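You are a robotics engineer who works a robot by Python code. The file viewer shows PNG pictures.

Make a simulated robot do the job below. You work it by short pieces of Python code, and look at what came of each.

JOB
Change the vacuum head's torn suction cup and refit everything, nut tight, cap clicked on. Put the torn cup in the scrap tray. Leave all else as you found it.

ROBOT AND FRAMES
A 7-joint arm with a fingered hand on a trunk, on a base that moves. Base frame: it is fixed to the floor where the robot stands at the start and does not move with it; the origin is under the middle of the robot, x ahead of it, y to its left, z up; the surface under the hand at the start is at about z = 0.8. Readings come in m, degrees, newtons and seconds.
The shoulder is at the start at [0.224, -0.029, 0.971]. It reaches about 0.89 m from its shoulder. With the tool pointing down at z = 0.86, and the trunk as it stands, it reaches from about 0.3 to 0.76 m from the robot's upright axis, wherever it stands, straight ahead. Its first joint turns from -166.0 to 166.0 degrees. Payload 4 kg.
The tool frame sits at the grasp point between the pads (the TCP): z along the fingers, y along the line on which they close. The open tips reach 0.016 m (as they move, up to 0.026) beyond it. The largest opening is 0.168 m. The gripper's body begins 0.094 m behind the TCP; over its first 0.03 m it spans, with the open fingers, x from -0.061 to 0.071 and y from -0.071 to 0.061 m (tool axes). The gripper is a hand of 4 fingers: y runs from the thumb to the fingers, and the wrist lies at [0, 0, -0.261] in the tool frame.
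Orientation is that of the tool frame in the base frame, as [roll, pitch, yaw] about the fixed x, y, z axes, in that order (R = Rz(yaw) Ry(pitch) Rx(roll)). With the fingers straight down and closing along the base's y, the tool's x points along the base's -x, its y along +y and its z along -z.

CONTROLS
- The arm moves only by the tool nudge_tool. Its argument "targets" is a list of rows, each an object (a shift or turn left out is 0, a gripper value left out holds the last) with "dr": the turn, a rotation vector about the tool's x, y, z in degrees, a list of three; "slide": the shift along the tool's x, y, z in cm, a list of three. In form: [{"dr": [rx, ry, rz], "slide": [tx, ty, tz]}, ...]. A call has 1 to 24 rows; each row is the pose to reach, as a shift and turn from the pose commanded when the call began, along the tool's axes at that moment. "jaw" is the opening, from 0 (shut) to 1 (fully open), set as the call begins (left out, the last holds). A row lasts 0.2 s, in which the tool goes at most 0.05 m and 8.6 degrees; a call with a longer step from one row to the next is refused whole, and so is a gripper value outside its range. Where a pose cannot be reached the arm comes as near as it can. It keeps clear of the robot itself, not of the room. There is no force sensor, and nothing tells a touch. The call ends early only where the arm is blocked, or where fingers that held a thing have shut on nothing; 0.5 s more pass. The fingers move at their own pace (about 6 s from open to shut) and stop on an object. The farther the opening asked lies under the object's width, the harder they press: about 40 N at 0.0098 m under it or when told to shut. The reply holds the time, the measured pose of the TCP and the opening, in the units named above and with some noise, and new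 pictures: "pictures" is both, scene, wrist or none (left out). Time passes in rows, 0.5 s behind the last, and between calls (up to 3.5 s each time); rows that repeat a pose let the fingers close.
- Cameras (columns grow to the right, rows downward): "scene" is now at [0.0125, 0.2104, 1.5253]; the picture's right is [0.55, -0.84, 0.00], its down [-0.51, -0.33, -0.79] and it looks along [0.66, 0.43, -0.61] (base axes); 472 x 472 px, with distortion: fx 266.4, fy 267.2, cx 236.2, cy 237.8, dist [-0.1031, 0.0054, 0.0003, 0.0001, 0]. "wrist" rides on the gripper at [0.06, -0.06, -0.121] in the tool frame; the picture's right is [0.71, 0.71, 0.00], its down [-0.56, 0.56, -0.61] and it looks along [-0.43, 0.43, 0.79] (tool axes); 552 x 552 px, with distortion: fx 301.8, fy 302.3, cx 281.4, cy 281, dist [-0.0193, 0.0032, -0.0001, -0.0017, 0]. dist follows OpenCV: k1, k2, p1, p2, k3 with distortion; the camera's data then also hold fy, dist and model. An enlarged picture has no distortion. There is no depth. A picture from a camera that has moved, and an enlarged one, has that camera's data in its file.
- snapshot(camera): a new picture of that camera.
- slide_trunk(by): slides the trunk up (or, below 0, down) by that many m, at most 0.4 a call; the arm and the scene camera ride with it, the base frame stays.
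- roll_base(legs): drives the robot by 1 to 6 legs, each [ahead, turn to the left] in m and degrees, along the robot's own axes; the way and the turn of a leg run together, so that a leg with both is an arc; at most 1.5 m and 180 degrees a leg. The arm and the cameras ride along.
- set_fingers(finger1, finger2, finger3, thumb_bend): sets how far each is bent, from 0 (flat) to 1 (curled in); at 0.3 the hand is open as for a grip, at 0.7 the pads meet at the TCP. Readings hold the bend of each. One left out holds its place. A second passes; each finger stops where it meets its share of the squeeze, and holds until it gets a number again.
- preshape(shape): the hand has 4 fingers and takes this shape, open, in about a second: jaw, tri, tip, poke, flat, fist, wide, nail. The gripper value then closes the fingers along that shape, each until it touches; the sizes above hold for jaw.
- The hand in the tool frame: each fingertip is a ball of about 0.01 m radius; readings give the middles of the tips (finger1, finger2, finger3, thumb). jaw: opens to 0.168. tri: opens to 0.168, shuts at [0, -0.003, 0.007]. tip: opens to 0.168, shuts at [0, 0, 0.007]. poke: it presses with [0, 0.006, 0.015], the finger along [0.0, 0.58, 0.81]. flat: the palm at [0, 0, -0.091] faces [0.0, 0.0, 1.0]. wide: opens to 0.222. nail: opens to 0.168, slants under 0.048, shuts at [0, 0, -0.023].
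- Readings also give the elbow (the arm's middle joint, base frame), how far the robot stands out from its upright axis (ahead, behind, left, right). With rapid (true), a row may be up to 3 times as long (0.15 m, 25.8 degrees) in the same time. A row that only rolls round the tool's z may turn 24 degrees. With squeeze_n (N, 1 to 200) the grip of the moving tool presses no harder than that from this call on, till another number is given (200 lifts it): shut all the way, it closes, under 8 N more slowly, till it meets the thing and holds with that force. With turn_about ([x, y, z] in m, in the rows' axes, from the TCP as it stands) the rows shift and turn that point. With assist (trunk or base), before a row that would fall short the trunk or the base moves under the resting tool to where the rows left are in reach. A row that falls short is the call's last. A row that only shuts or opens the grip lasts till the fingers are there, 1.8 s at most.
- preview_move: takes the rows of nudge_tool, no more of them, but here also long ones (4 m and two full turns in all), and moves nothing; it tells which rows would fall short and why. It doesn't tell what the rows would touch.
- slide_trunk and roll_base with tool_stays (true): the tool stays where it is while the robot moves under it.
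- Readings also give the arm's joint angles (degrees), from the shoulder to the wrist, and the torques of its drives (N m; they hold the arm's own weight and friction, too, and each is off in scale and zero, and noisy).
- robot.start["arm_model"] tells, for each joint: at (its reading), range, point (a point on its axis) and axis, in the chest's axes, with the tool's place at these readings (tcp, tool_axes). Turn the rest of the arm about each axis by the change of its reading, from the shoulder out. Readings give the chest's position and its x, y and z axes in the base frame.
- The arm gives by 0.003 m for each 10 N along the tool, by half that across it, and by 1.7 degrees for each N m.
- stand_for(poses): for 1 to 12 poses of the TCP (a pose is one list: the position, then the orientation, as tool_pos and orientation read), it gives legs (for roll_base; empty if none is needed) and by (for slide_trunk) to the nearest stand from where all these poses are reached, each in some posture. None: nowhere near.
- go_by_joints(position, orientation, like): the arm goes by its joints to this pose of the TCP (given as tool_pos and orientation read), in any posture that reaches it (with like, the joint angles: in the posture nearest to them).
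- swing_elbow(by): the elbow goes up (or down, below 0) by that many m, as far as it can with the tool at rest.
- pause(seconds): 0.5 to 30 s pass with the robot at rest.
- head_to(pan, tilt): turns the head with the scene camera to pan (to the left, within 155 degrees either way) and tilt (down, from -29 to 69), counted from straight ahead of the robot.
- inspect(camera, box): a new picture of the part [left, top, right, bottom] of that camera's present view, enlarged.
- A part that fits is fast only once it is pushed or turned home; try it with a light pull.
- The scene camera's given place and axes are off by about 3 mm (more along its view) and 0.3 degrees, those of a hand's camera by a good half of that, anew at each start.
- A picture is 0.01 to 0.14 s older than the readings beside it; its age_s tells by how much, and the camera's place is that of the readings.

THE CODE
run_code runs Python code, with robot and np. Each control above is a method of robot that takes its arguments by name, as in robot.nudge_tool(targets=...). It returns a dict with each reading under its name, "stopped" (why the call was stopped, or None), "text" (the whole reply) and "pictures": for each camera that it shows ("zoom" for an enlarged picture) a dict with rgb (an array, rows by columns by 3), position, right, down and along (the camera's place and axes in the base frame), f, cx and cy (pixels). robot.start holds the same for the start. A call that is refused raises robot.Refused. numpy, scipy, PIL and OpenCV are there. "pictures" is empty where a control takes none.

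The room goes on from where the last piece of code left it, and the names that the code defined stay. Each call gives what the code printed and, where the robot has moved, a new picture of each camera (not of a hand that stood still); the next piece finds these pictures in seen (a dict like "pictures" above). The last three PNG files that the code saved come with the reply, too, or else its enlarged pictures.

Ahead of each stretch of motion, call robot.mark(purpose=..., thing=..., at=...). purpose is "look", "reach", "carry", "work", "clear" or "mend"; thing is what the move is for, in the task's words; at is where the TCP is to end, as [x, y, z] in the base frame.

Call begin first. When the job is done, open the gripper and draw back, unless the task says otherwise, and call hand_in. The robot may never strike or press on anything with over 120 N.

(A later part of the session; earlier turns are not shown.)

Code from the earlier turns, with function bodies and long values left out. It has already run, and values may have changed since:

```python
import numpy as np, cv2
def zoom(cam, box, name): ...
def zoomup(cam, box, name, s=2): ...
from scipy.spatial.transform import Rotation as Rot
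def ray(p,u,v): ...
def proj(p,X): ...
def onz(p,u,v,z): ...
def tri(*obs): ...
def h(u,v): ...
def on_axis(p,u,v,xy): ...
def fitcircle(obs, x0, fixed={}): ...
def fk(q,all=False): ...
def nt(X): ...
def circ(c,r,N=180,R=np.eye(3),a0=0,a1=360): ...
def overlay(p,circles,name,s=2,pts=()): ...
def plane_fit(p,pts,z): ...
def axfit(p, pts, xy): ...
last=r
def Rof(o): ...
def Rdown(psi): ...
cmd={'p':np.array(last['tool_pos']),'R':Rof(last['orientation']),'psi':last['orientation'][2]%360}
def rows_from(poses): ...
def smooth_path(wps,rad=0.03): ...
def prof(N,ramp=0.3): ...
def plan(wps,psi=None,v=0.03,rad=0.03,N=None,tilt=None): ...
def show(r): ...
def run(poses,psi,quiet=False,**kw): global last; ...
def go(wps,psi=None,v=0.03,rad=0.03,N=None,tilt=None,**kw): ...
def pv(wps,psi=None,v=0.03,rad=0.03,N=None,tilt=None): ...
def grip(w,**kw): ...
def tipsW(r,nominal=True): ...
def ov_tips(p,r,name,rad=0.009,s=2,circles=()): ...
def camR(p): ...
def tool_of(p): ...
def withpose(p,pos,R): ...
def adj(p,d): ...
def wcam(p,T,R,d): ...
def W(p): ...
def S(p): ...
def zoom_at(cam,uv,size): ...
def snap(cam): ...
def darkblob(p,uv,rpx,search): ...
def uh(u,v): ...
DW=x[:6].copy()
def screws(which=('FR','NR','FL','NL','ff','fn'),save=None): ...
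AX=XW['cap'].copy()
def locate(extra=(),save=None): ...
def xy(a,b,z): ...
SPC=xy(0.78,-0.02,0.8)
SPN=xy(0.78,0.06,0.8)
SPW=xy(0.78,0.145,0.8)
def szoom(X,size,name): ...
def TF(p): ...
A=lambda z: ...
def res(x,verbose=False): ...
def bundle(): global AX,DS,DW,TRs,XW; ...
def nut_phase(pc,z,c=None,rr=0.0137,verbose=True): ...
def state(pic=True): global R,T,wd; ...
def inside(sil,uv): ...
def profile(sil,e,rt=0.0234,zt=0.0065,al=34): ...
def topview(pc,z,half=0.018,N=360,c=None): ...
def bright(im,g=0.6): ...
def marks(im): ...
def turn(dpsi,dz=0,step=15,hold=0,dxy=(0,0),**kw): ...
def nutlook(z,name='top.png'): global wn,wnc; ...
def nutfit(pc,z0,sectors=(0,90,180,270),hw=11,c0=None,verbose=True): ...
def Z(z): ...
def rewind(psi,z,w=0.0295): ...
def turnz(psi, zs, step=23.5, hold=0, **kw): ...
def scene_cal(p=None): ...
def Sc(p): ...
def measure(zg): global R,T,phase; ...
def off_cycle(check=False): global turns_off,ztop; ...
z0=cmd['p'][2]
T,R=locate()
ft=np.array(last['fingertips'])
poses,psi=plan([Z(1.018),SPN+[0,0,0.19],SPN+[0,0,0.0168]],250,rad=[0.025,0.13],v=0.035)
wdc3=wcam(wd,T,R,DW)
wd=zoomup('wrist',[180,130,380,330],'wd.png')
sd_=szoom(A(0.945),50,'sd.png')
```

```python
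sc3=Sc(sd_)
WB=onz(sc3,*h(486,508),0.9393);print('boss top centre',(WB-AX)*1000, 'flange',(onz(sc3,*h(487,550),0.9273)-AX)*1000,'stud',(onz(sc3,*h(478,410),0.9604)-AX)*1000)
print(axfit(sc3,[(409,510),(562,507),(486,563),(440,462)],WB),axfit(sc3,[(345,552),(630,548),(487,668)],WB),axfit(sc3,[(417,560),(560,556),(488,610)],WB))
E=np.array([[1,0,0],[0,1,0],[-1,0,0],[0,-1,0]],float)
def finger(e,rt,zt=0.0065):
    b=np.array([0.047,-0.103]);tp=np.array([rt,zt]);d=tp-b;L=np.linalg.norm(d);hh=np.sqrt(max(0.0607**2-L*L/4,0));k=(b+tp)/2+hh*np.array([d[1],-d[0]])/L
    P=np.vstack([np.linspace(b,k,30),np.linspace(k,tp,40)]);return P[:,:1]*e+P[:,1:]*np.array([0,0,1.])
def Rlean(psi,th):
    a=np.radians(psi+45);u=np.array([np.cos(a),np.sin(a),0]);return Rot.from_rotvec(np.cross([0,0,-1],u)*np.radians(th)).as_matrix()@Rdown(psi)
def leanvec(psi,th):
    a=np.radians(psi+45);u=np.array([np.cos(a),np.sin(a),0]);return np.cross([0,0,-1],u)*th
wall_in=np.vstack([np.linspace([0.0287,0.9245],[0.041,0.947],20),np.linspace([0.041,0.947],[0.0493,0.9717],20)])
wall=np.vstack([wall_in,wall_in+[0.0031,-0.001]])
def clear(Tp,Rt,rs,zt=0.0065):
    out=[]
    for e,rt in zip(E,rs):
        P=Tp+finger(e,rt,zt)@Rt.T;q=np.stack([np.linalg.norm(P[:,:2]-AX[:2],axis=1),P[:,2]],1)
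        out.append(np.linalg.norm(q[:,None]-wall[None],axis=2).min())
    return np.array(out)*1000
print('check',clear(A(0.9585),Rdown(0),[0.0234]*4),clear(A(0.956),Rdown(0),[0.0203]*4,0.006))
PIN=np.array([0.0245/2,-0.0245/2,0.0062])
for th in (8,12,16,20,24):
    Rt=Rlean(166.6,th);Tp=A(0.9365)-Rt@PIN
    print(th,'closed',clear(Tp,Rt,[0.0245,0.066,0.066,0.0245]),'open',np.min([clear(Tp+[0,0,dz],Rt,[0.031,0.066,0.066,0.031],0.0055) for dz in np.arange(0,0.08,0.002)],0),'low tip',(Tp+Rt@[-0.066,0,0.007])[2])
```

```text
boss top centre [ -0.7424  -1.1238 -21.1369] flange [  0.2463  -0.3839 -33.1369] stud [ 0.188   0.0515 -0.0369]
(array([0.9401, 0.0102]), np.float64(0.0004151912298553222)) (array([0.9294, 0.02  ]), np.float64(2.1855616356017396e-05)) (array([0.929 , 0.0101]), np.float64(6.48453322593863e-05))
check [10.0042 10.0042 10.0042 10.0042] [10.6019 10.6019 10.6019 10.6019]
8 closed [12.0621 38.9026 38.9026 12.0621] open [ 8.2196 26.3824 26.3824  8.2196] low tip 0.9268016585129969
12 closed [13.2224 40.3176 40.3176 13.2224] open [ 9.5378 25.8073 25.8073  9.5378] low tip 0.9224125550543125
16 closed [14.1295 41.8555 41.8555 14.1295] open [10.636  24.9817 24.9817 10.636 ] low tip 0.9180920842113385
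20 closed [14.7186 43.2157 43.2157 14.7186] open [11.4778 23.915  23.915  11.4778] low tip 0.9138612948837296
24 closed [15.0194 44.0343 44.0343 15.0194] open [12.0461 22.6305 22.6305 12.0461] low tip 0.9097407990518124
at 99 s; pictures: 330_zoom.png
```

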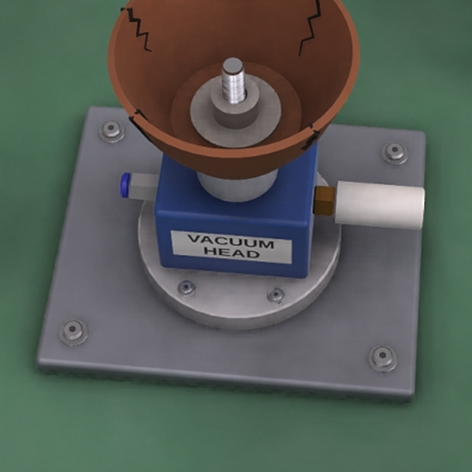

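```python
TH=18;PSI=166.6
PIN=np.array([0.026/2,-0.026/2,0.006]);Rt=Rlean(PSI,TH)
OFF=np.array([-0.0003,-0.0018,0.0012])
WC=AX+[0.0003,-0.0005,0]
def Wz(z): return np.array([WC[0],WC[1],z])
robot.mark(purpose="reach",thing="washer",at=list(Wz(0.937)-Rt@PIN))
hov=Wz(1.006)-Rt@PIN+OFF
r=run([(Z(cmd['p'][2]+d),cmd['R']) for d in (0.006,)],cmd['psi'],quiet=True) if False else None
poses,psi=plan([SPN+[0,0,0.22],hov+[0,0,0.02],hov],PSI,rad=[0.13,0.02],v=0.035,tilt=leanvec(PSI,TH))
print(len(poses),robot.preview_move(targets=rows_from(poses))['text'])
print(np.round([clear(p,R_,[0.031]*4).min() for p,R_ in poses]),[np.round(p[2],3) for p,_ in poses[:3]])
r=run(poses,psi,jaw=0.046/0.168)
last=robot.set_fingers(finger2=0.45,finger3=0.45);show(last)
T,R=locate()
wd=zoomup('wrist',[130,80,430,380],'wd.png')
sd_=szoom(A(0.99),78,'sd.png')
```

```text
17 every row is in reach
fingertips at the last pose, as now bent (base frame): [[0.468, 0.485, 1.008], [0.497, 0.502, 0.997], [0.514, 0.472, 0.997], [0.487, 0.454, 1.008]]
[151. 149. 145. 140. 134. 131. 131. 128. 111.  88.  65.  49.  44.  43.  35.  26.  23.] [np.float64(0.82), np.float64(0.83), np.float64(0.847)]
t 103.9 stopped None pos [0.4915, 0.4792, 1.0071] ori [-167.0, -12.5, 165.2] cmd [0.493  0.4779 1.0072] 166.6 w 0.0464
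  tips [[0.0321, -0.0001, 0.0073], [0.0002, 0.0319, 0.0073], [-0.0329, 0.0002, 0.0066], [-0.0001, -0.0331, 0.0069]] bend [0.59, 0.59, 0.59, 0.59]
  q [-75.0, 68.8, 20.6, 82.4, 9.9, 95.1, -52.0] tau [-0.25, 0.09, -14.02, -5.46, 0.1, 0.65, -0.03] chest [0.2007, 0.1064, 1.0518]
t 105.2 stopped None pos [0.4914, 0.4795, 1.0072] ori [-166.9, -12.6, 165.4] cmd [0.493  0.4779 1.0072] 166.6 w 0.0309
  tips [[0.0321, -0.0001, 0.0073], [0.0004, 0.0463, 0.0079], [-0.045, 0.0004, 0.0085], [-0.0001, -0.0331, 0.0069]] bend [0.59, 0.52, 0.53, 0.59]
  q [-74.9, 68.7, 20.5, 82.5, 9.8, 95.1, -52.0] tau [0.26, -0.23, -13.91, -5.49, 0.04, 0.51, -0.01] chest [0.2007, 0.1064, 1.0518]
located by ['NR', 'NL'] T-AX mm [14.8237  9.0464 46.4666] T-cmd [-1.6479  1.213  -0.3216] T-read [-0.0638 -0.4184 -0.2965] tiltz [-15.0614  -9.2868] res [ 0.   0.1 -0.1 -0.1]
at 105 s; pictures: scene, wrist, wd.png, sd.png
```

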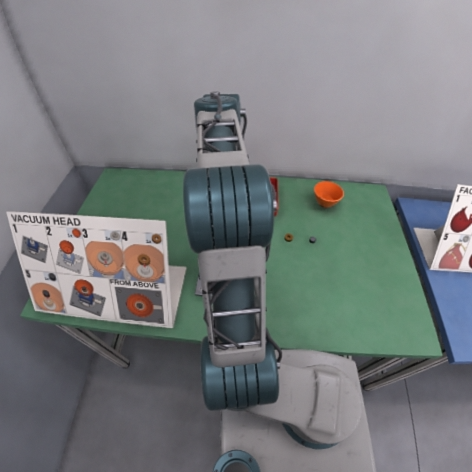

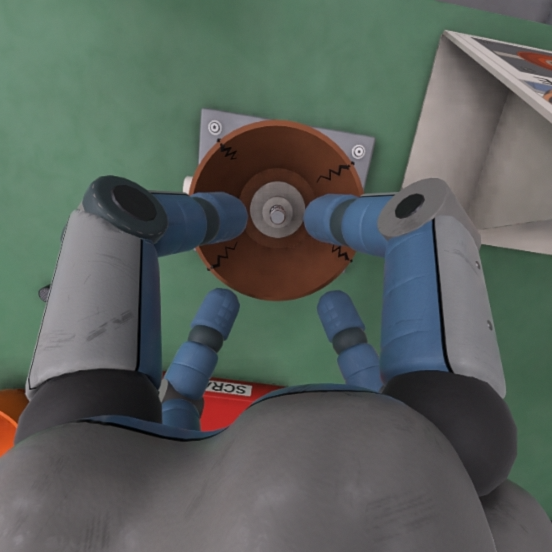

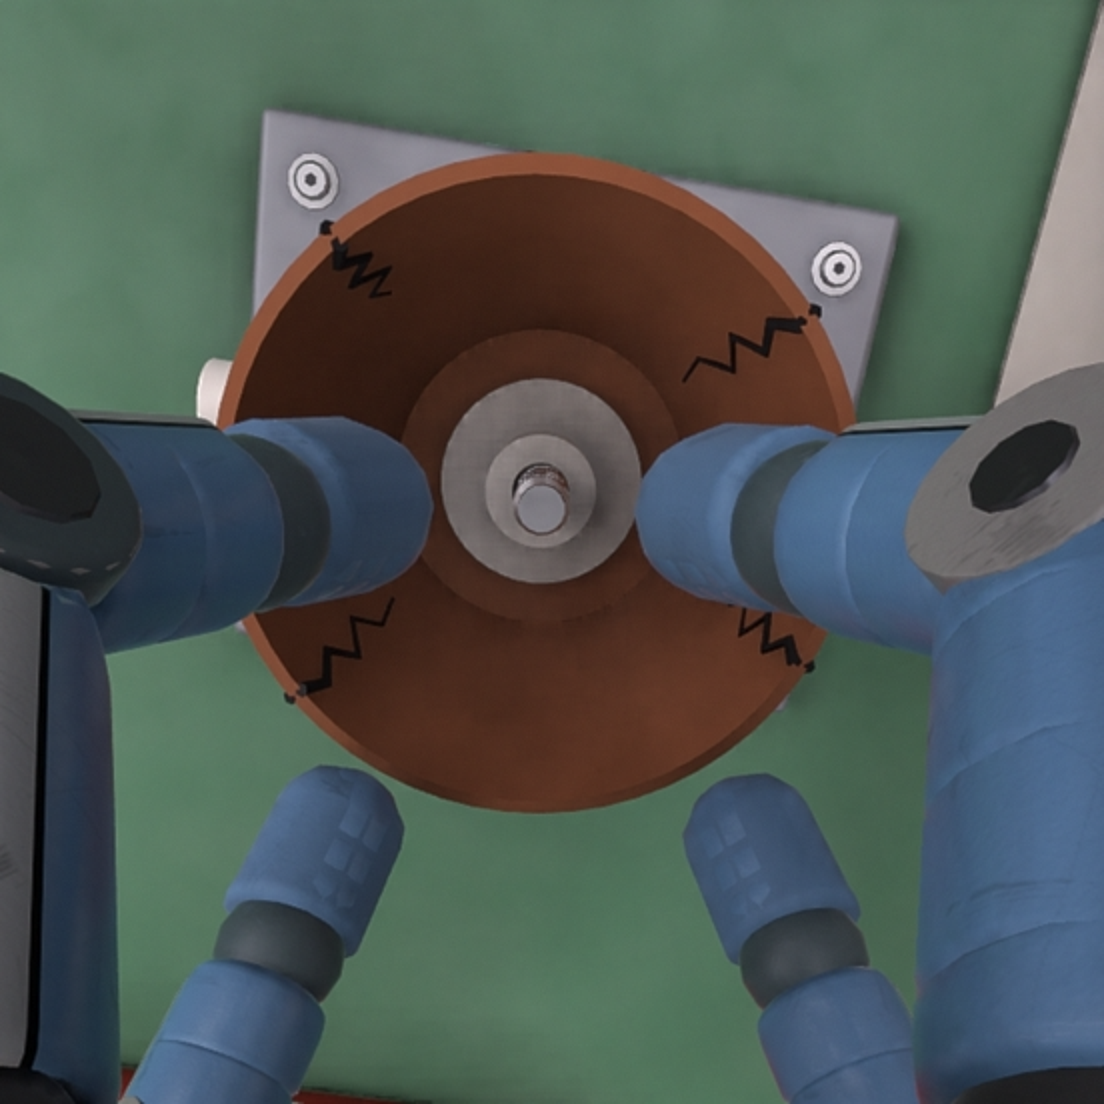

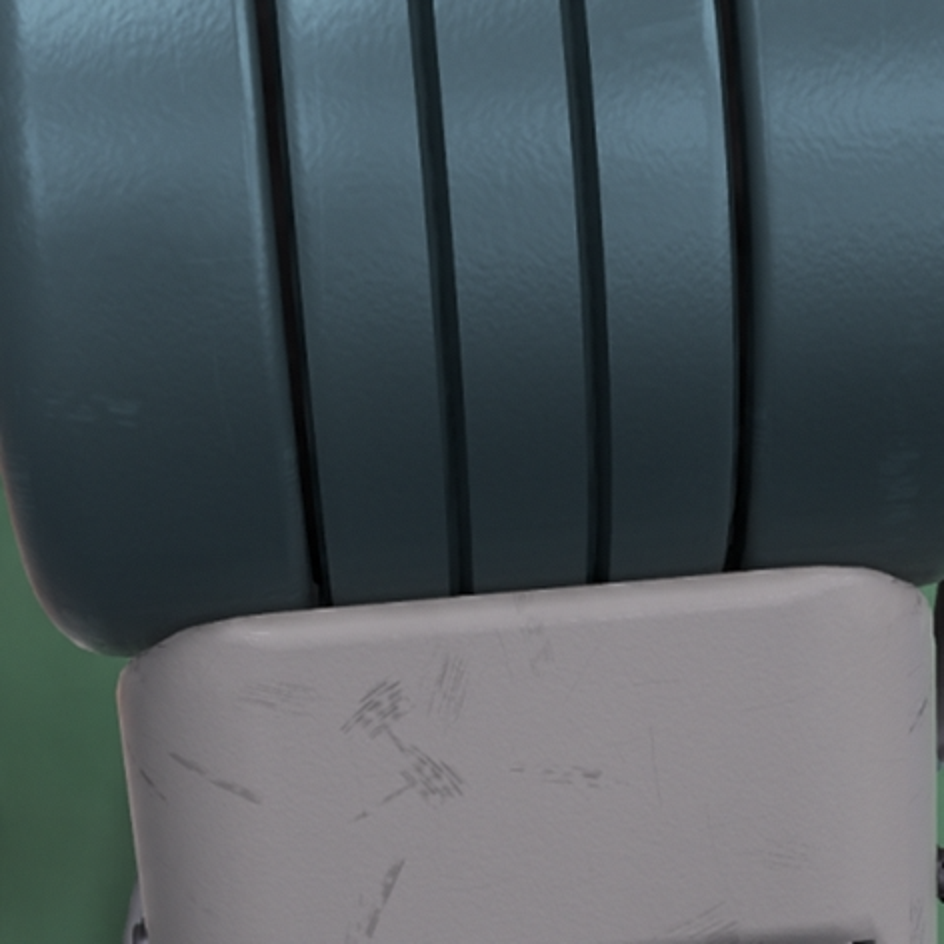

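```python
T,R=locate(extra=[(wd,AX,541,509)])
wdc4=wcam(wd,T,R,DW)
print('flange',plane_fit(wdc4,[h(*q) for q in [(441,480),(541,379),(541,583),(470,409),(612,410),(470,553),(612,552)]],0.9285),'boss',plane_fit(wdc4,[h(*q) for q in [(486,491),(597,491),(541,435),(541,548)]],0.9393),AX)
print('pinch point',(T+R@PIN-AX)*1000)
sN=szoom(np.array([0.925,0.304,0.84]),44,'sn.png')
sT=szoom(np.array([0.82,0.566,0.82]),76,'st.png')
sP=szoom((SPN+SPC)/2,44,'spp.png')
```

```text
located by ['NR', 'NL'] T-AX mm [14.6978  9.098  46.4331] T-cmd [-1.7738  1.2646 -0.3551] T-read [-0.1897 -0.3667 -0.33  ] tiltz [-15.0321  -9.2988] res [-0.2  0.1 -0.1  0.1  0.6 -0.5]
flange (array([0.4766, 0.4694, 0.0199]), np.float64(4.318727009840844e-05)) boss (array([0.4766, 0.4698, 0.0105]), np.float64(3.7013359588487345e-06)) [0.4765 0.47   0.9604]
pinch point [-1.7394 -1.0911 46.3974]
at 105 s; pictures: sn.png, st.png, spp.png
```

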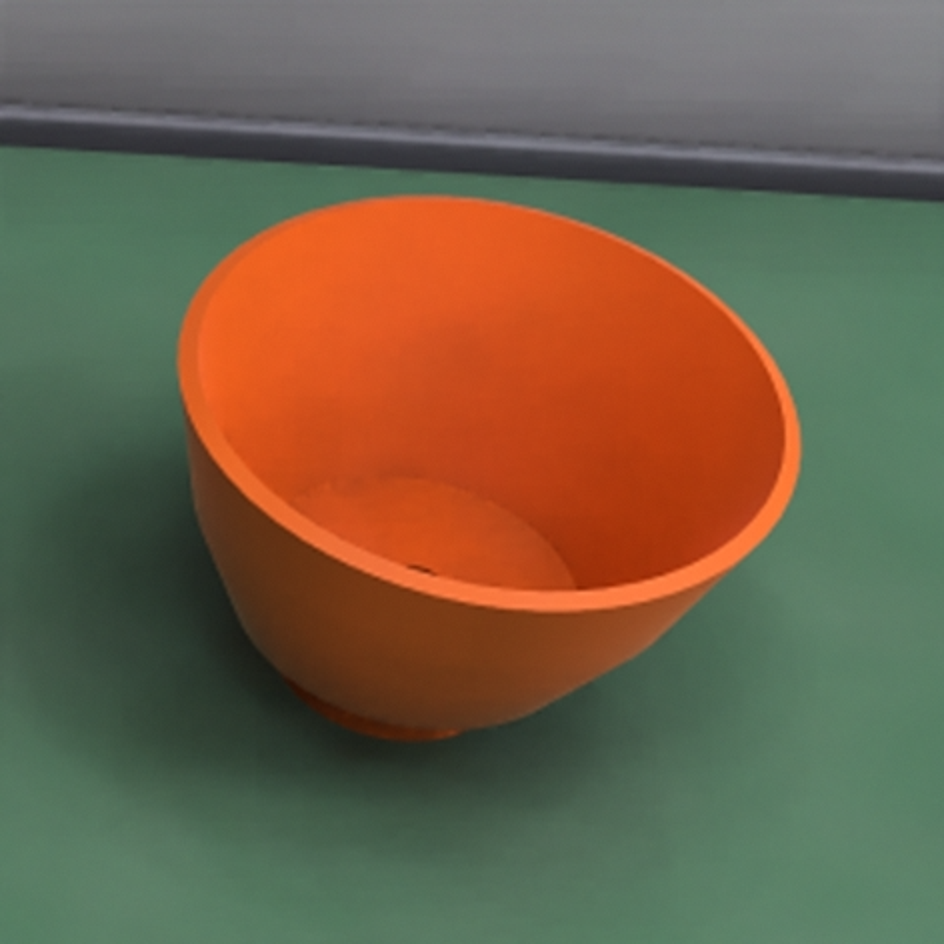

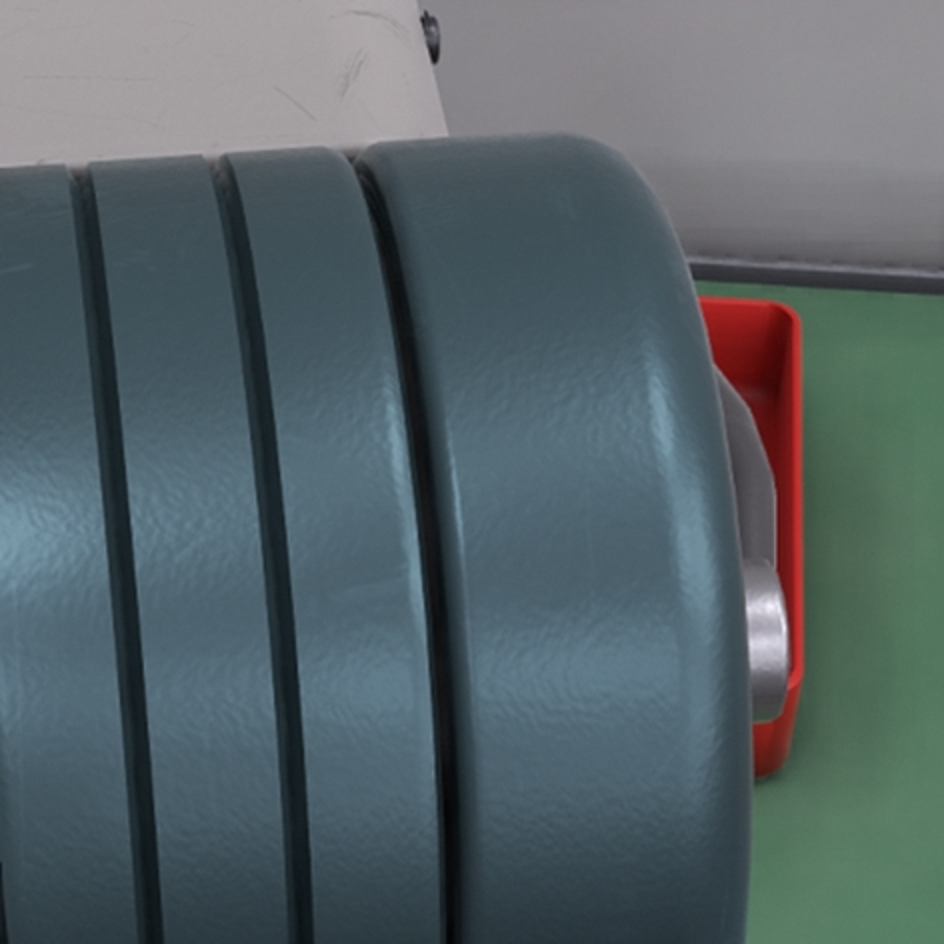

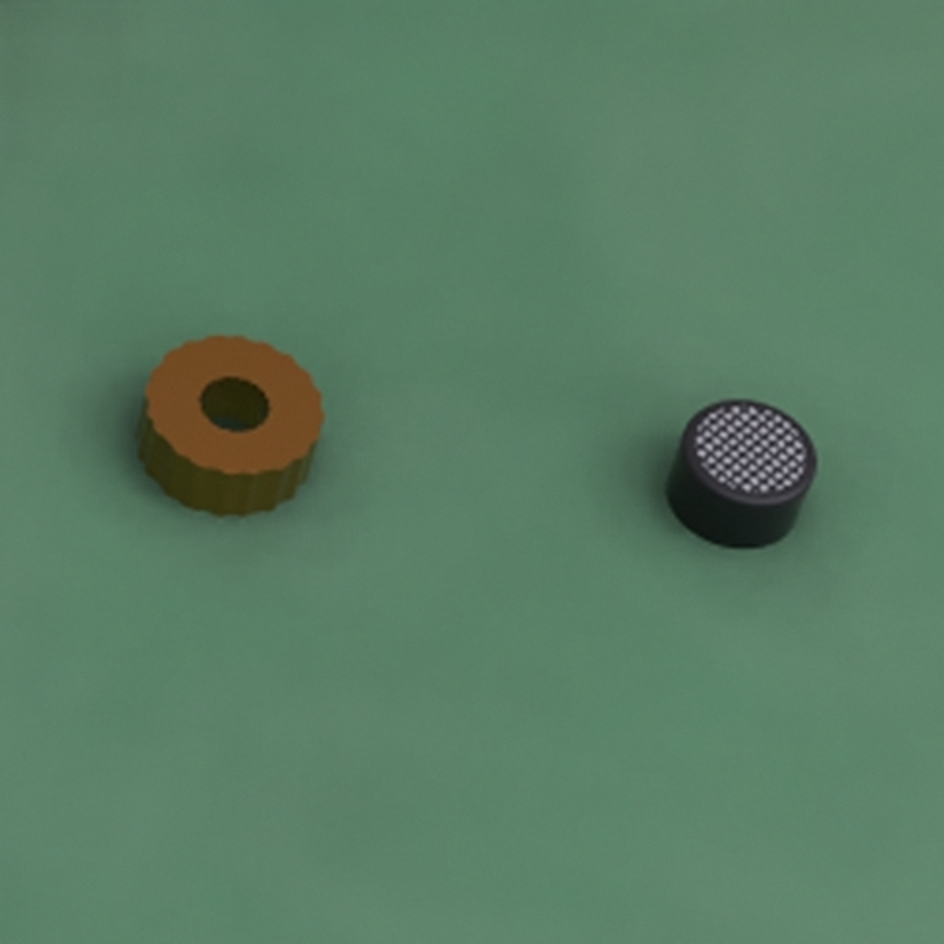

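```python
last=robot.set_fingers(finger1=0.602,thumb_bend=0.602,finger2=0.46,finger3=0.46);show(last)
rs=np.linalg.norm(np.array(last['fingertips'])[:,:2],axis=1)
WC=AX+[0.0001,-0.0004,0]
d=Wz(0.9375)-(T+R@PIN)
cl=np.min([clear(T+d+[0,0,dz],R,rs,0.007) for dz in np.arange(0,0.07,0.002)],0);print(d,cl)
assert cl[1]>14 and cl[2]>14
r=go([cmd['p']+[d[0],d[1],-0.02],cmd['p']+d],N=9,tilt=leanvec(PSI,TH))
T,R=locate();print('pinch point',(T+R@PIN-WC)*1000,(T+R@PIN)[2])
wd=zoomup('wrist',[130,80,430,380],'wd.png')
```

```text
t 106.2 stopped None pos [0.4914, 0.4795, 1.0072] ori [-166.9, -12.6, 165.4] cmd [0.493  0.4779 1.0072] 166.6 w 0.0287
  tips [[0.0306, -0.0008, 0.0056], [0.0, 0.0592, 0.0066], [-0.0585, 0.0003, 0.0076], [-0.0005, -0.031, 0.0069]] bend [0.6, 0.46, 0.47, 0.6]
  q [-74.9, 68.7, 20.5, 82.5, 9.8, 95.1, -52.0] tau [0.07, -0.25, -14.14, -5.49, 0.07, 0.53, -0.01] chest [0.2007, 0.1064, 1.0518]
[ 0.0018  0.0007 -0.0693] [12.3808 18.0035 17.7852 11.4543]
t 108.3 stopped None pos [0.4955, 0.4811, 0.9388] ori [-166.9, -12.6, 165.5] cmd [0.4948 0.4786 0.9379] 166.6 w 0.0287
  tips [[0.0306, -0.0008, 0.0056], [0.0005, 0.0602, 0.0073], [-0.0583, -0.0002, 0.0066], [-0.0005, -0.031, 0.0069]] bend [0.6, 0.46, 0.46, 0.6]
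  q [-98.1, 92.7, 40.4, 65.2, 13.9, 92.5, -57.0] tau [0.0, -0.04, -18.67, -5.24, 0.16, 0.41, 0.02] chest [0.2007, 0.1065, 1.0518]
located by [] T-AX mm [ 19.0713   9.582  -22.4749] T-cmd [0.7603 1.0576 0.0713] T-read [ 0.0839 -1.4827 -0.8379] tiltz [-15.0725  -9.3836] res []
pinch point [  2.5264  -0.1946 -22.4825] 0.9379544686924286
at 108 s; pictures: scene, wrist, wd.png
```

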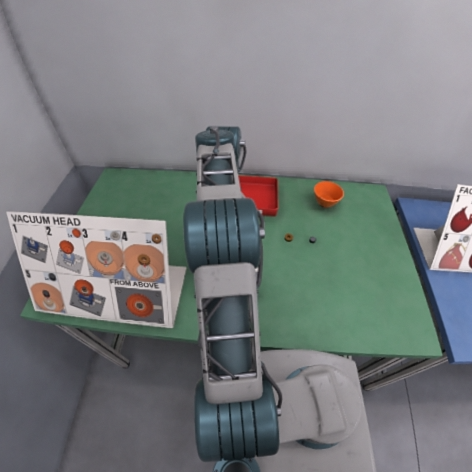

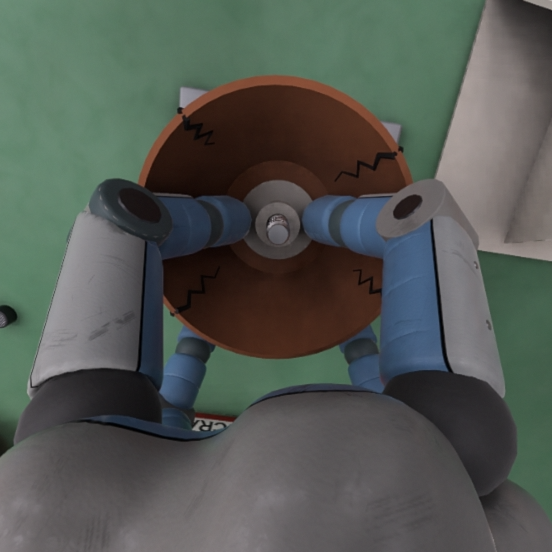

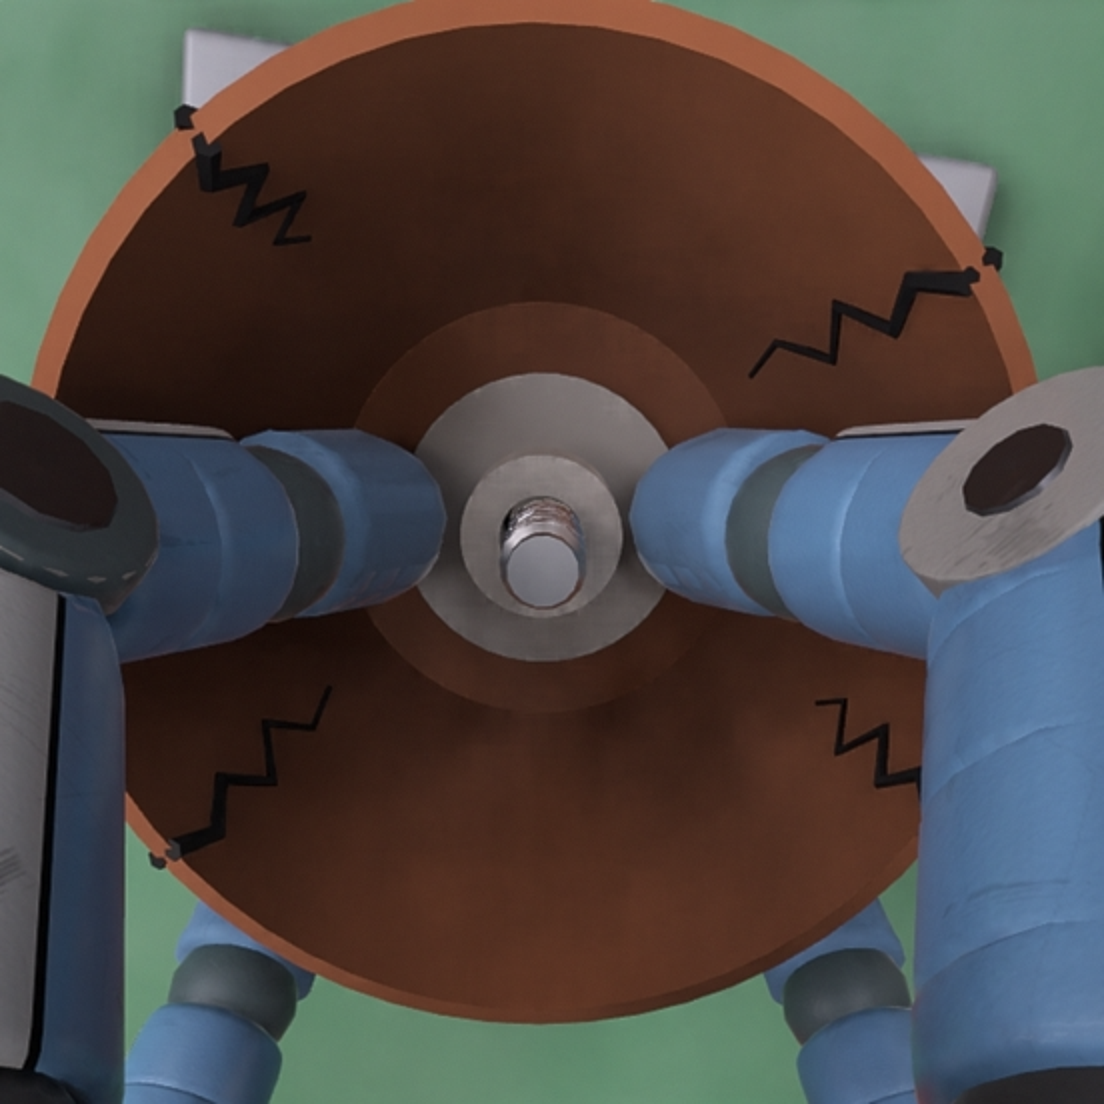

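```python
ex=[(wd,AX,542,570)]+[(wd,onz(wdc4,*h(*a),0.9705),*b) for a,b in [((325.5,227),(183,116)),((815,311),(993,259)),((290,698),(156,861))]]
T,R=locate(extra=ex);print('pinch point',(T+R@PIN-WC)*1000,(T+R@PIN)[2]);print('boss in tool',R.T@(Wz(0.9368)-T))
pc=wcam(wd,T,R,DW);print(plane_fit(pc,[h(*q) for q in [(460,536),(622,536),(541,455),(541,618)]],0.9393))
```

```text
located by [] T-AX mm [ 17.5921   9.7945 -22.7458] T-cmd [-0.7189  1.2701 -0.1996] T-read [-1.3954 -1.2702 -1.1088] tiltz [-15.0669  -9.3954] res [ 0.8  0.7 -0.6 -0.  -0.4 -0.6  0.7 -0.1]
pinch point [  1.0551   0.0051 -22.7528] 0.9376841022903412
boss in tool [ 0.0138 -0.013   0.0071]
(array([0.4767, 0.4696, 0.0105]), np.float64(1.4501082736869272e-05))
at 108 s; pictures: none, as the robot has not moved
```

```python
last=robot.set_fingers(finger1=0.66,thumb_bend=0.66);show(last)
wd=zoomup('wrist',[130,80,430,380],'wd.png')
```

```text
t 109.6 stopped None pos [0.4961, 0.4785, 0.9395] ori [-166.8, -12.8, 165.2] cmd [0.4948 0.4786 0.9379] 166.6 w 0.0196
  tips [[0.0266, -0.0002, 0.0093], [0.0005, 0.0602, 0.0073], [-0.0583, -0.0002, 0.0066], [0.0002, -0.0219, 0.008]] bend [0.61, 0.46, 0.46, 0.66]
  q [-97.0, 91.7, 39.5, 66.6, 13.9, 92.2, -56.9] tau [-0.36, -2.26, -15.59, -4.72, -0.23, -0.33, 0.0] chest [0.2005, 0.1059, 1.0519]
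at 110 s; pictures: scene, wrist, wd.png
```

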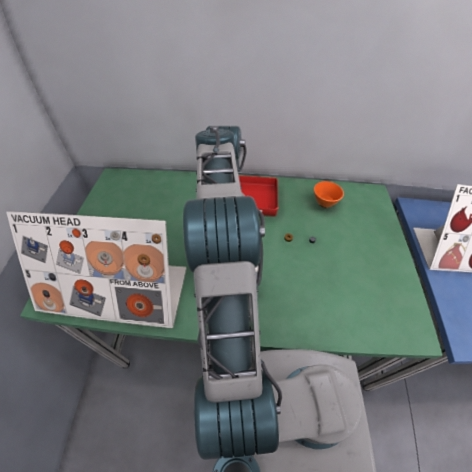

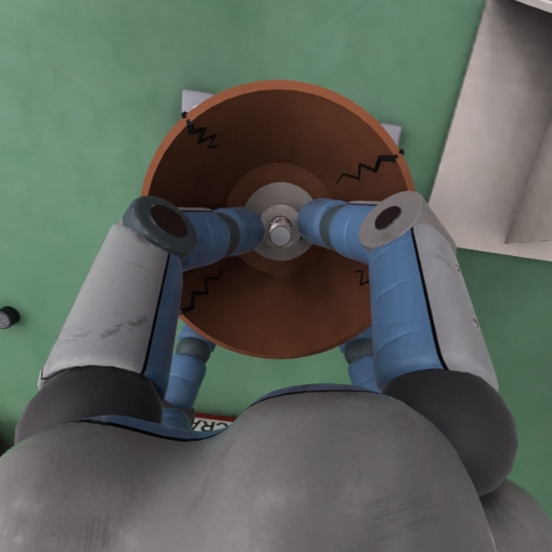

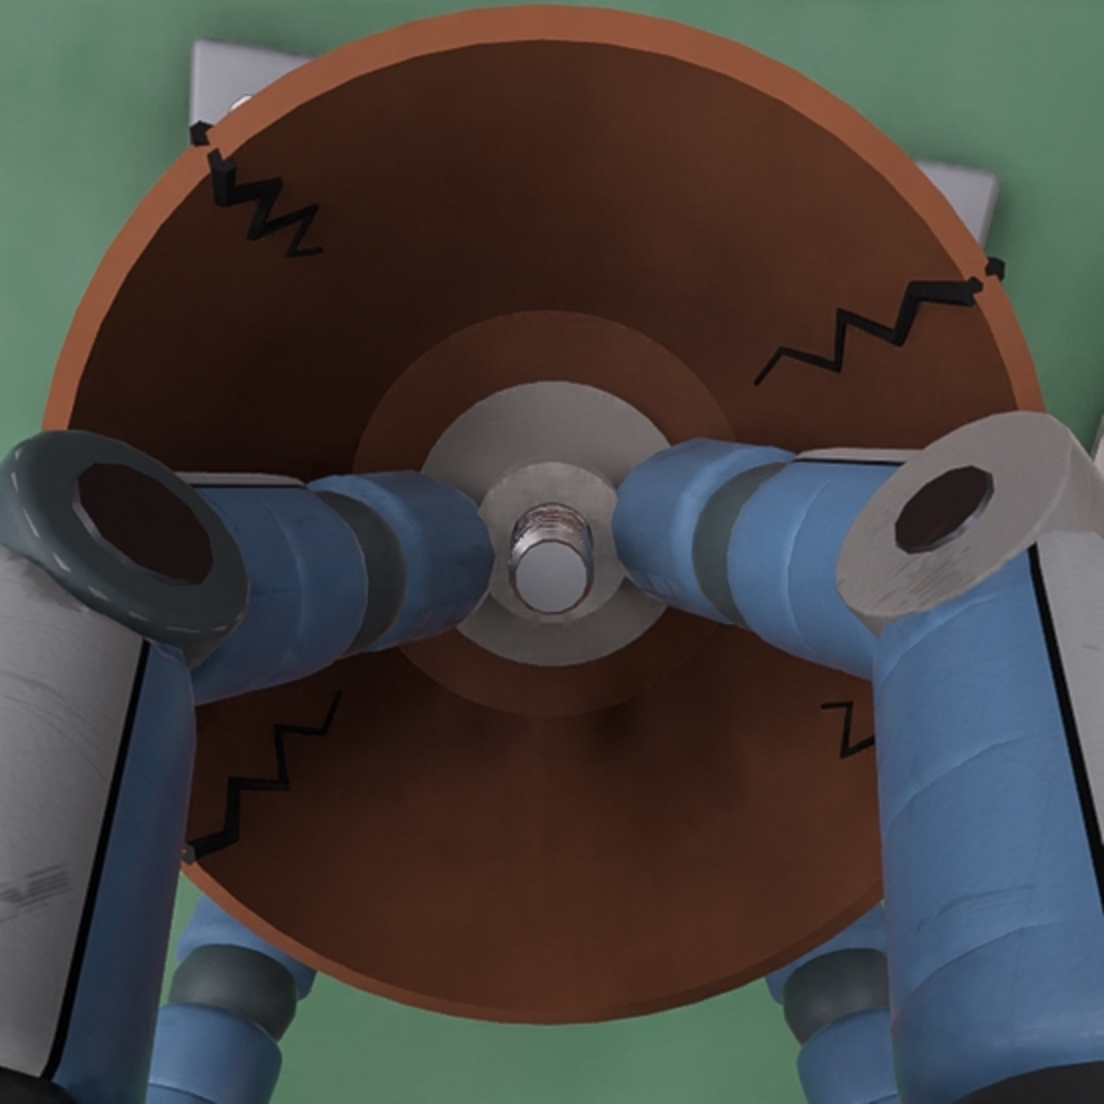

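```python
CR=[onz(wdc4,*h(*a),0.9705) for a in [(325.5,227),(815,311),(290,698)]]
T_before=T.copy()
ex=[(wd,AX,551,577)]+[(wd,X,*b) for X,b in zip(CR,[(200,132),(996,268)])]
T,R=locate(extra=ex);dd=T-T_before;print(dd*1000)
robot.mark(purpose="carry",thing="washer",at=list(SPW+[0,0,0.02]))
p0=cmd['p']+[dd[0],dd[1],0]
r=run([(p0+[0,0,d],cmd['R']) for d in (0.002,0.005,0.009,0.013,0.016)],cmd['psi'])
T,R=locate()
wd=zoomup('wrist',[130,80,430,380],'wd.png')
```

```text
located by [] T-AX mm [ 17.394    8.3402 -21.2067] T-cmd [-0.917  -0.1842  1.3395] T-read [-2.1935 -0.1245 -0.2697] tiltz [-15.0941  -9.3961] res [ 1.2 -0.6 -0.5 -0.1 -0.4  0.6]
[-0.1981 -1.4543  1.5391]
t 110.9 stopped None pos [0.4952, 0.477, 0.9524] ori [-167.0, -12.6, 165.3] cmd [0.4946 0.4771 0.9539] 166.6 w 0.0192
  tips [[0.0299, 0.0003, 0.0107], [0.0005, 0.0602, 0.0073], [-0.0583, -0.0002, 0.0066], [-0.0001, -0.0155, 0.0065]] bend [0.59, 0.46, 0.46, 0.67]
  q [-92.7, 87.6, 35.1, 70.9, 13.6, 92.0, -56.9] tau [-0.51, -2.67, -17.84, -5.43, -0.18, 0.74, 0.04] chest [0.2008, 0.1061, 1.0518]
located by [] T-AX mm [18.1164  6.5908 -7.7934] T-cmd [ 0.0034 -0.4794 -1.2472] T-read [-0.5711 -0.374   0.2435] tiltz [-15.0205  -9.2728] res []
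at 111 s; pictures: scene, wrist, wd.png
```

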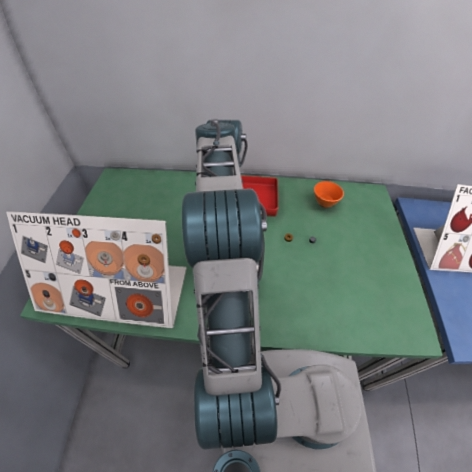

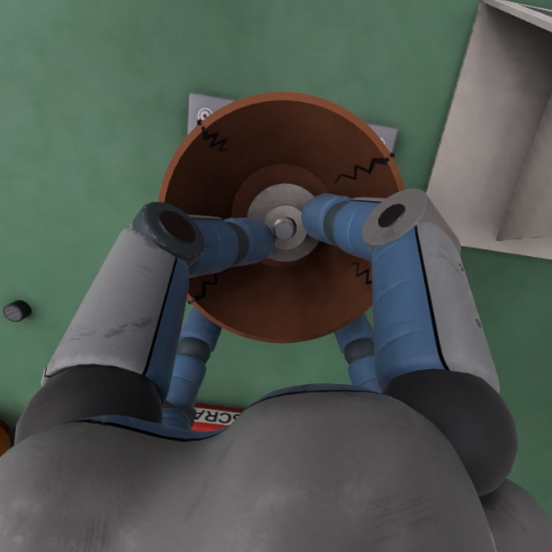

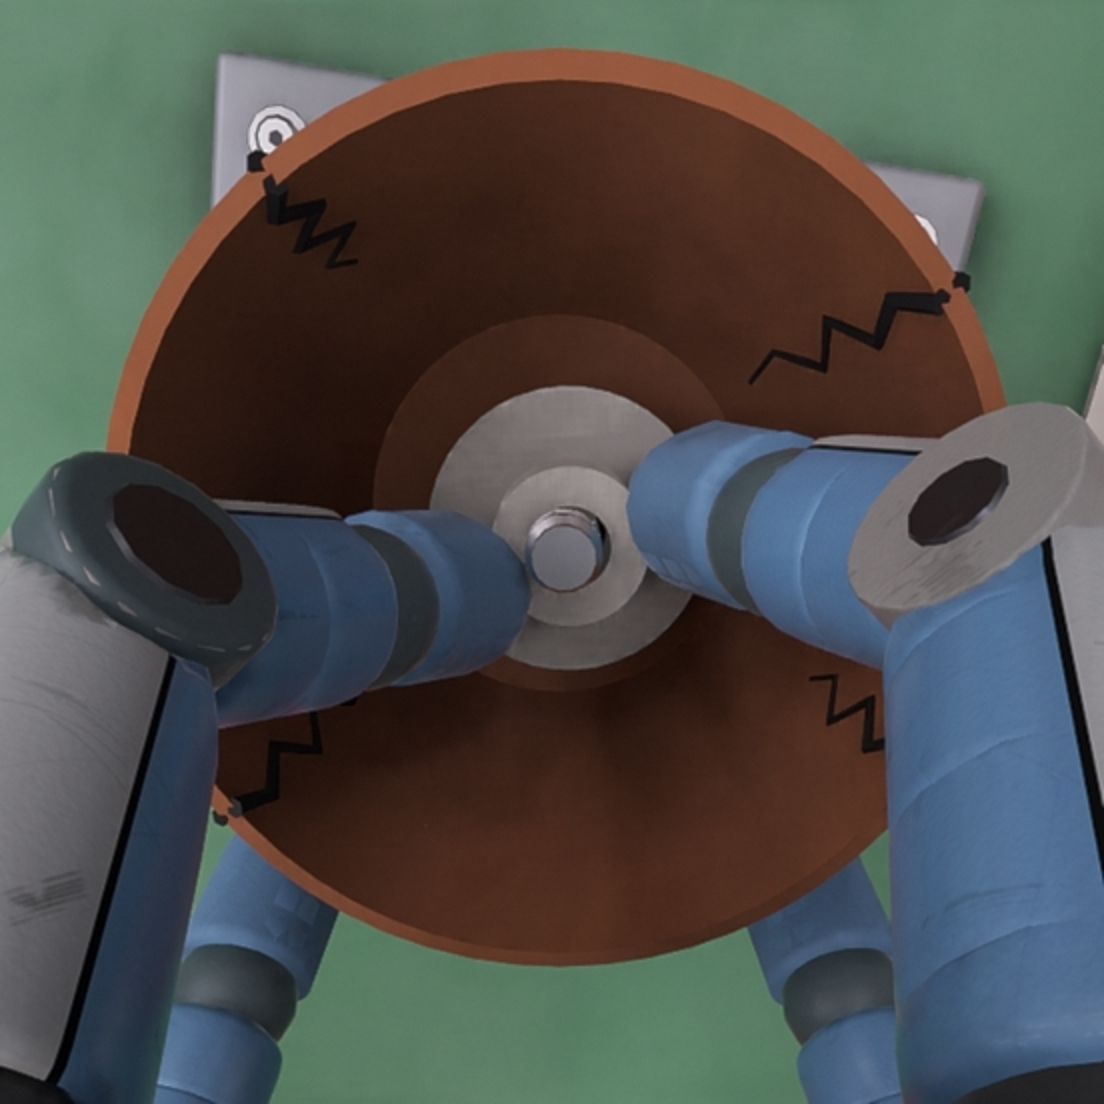

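```python
u=np.array([np.cos(np.radians(292)),np.sin(np.radians(292)),0])
p0=cmd['p'].copy()
r=run([(p0+u*a+[0,0,d],cmd['R']) for a,d in ((0.001,0.002),(0.002,0.005),(0.0022,0.008))],cmd['psi'])
T,R=locate()
wd=zoomup('wrist',[130,80,430,380],'wd.png')
```

```text
t 112.0 stopped None pos [0.4953, 0.4781, 0.9607] ori [-167.0, -12.7, 165.4] cmd [0.4954 0.4751 0.9619] 166.6 w 0.0203
  tips [[0.0276, -0.0007, 0.0099], [0.0005, 0.0602, 0.0073], [-0.0583, -0.0002, 0.0066], [0.0, -0.0209, 0.0083]] bend [0.61, 0.46, 0.46, 0.66]
  q [-90.0, 84.8, 32.9, 73.0, 13.7, 92.2, -56.9] tau [-0.19, -0.06, -16.42, -5.25, 0.19, 0.87, 0.02] chest [0.2007, 0.1065, 1.0518]
located by ['NR'] T-AX mm [17.1585  7.8625  0.327 ] T-cmd [-1.7785  2.8322 -1.1269] T-read [-1.6289 -0.2022  0.0639] tiltz [-14.9265  -9.3463] res [0. 0.]
at 112 s; pictures: scene, wrist, wd.png
```

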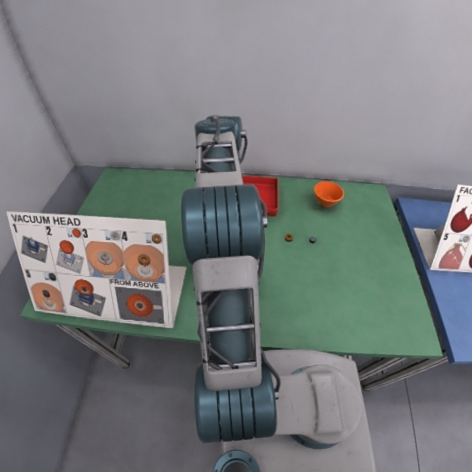

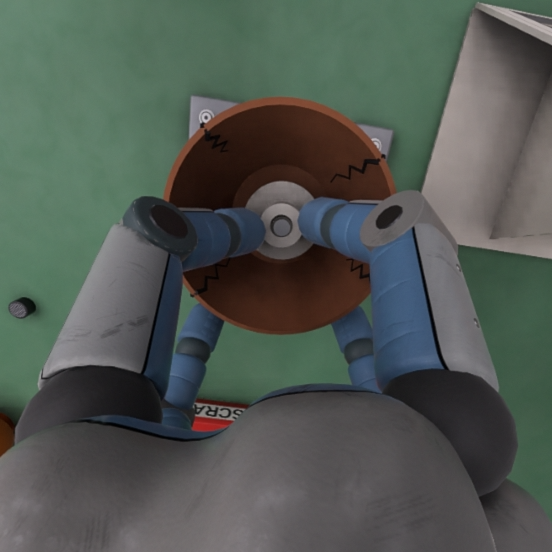

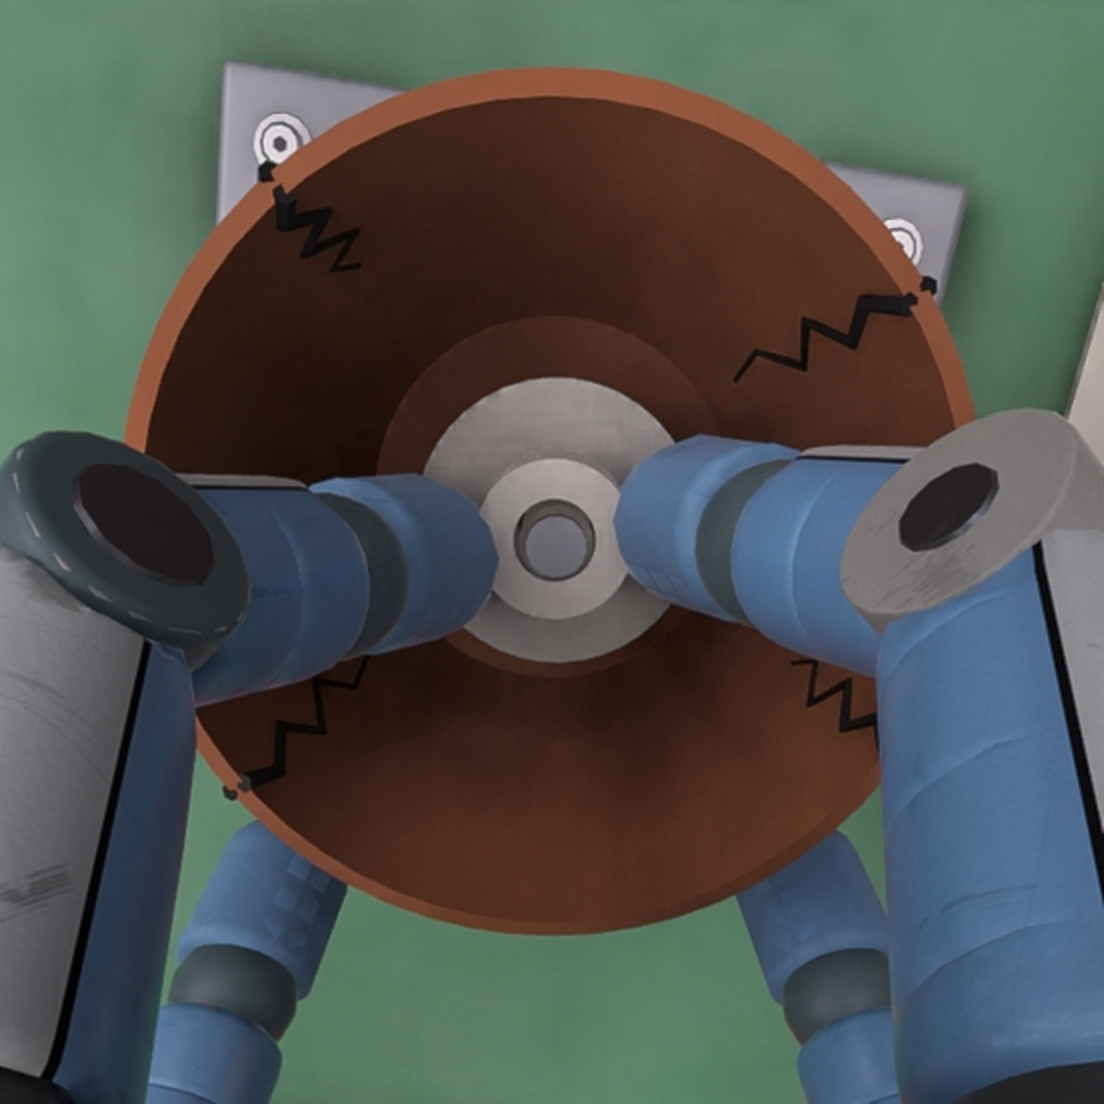

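```python
p0=cmd['p'].copy()
r=run([(p0+[0.0003,0,d],cmd['R']) for d in (0.003,0.007,0.011,0.015,0.02,0.026)],cmd['psi'])
T,R=locate()
wd=zoomup('wrist',[130,80,430,380],'wd.png')
```

```text
t 113.5 stopped None pos [0.4959, 0.4769, 0.9868] ori [-167.0, -12.7, 165.3] cmd [0.4957 0.4751 0.9879] 166.6 w 0.0194
  tips [[0.0296, 0.0001, 0.01], [0.0005, 0.0602, 0.0073], [-0.0583, -0.0002, 0.0066], [-0.0006, -0.0169, 0.0073]] bend [0.6, 0.46, 0.46, 0.67]
  q [-80.0, 74.1, 24.8, 80.2, 13.5, 93.0, -56.1] tau [-0.27, 0.32, -14.85, -5.61, -0.02, 0.62, 0.0] chest [0.2008, 0.1063, 1.0518]
located by ['NR'] T-AX mm [17.2548  7.5681 27.578 ] T-cmd [-1.9822  2.5378  0.1242] T-read [-2.1327  0.7034  1.2149] tiltz [-14.8302  -9.3535] res [ 0.1 -0.1]
at 114 s; pictures: scene, wrist, wd.png
```

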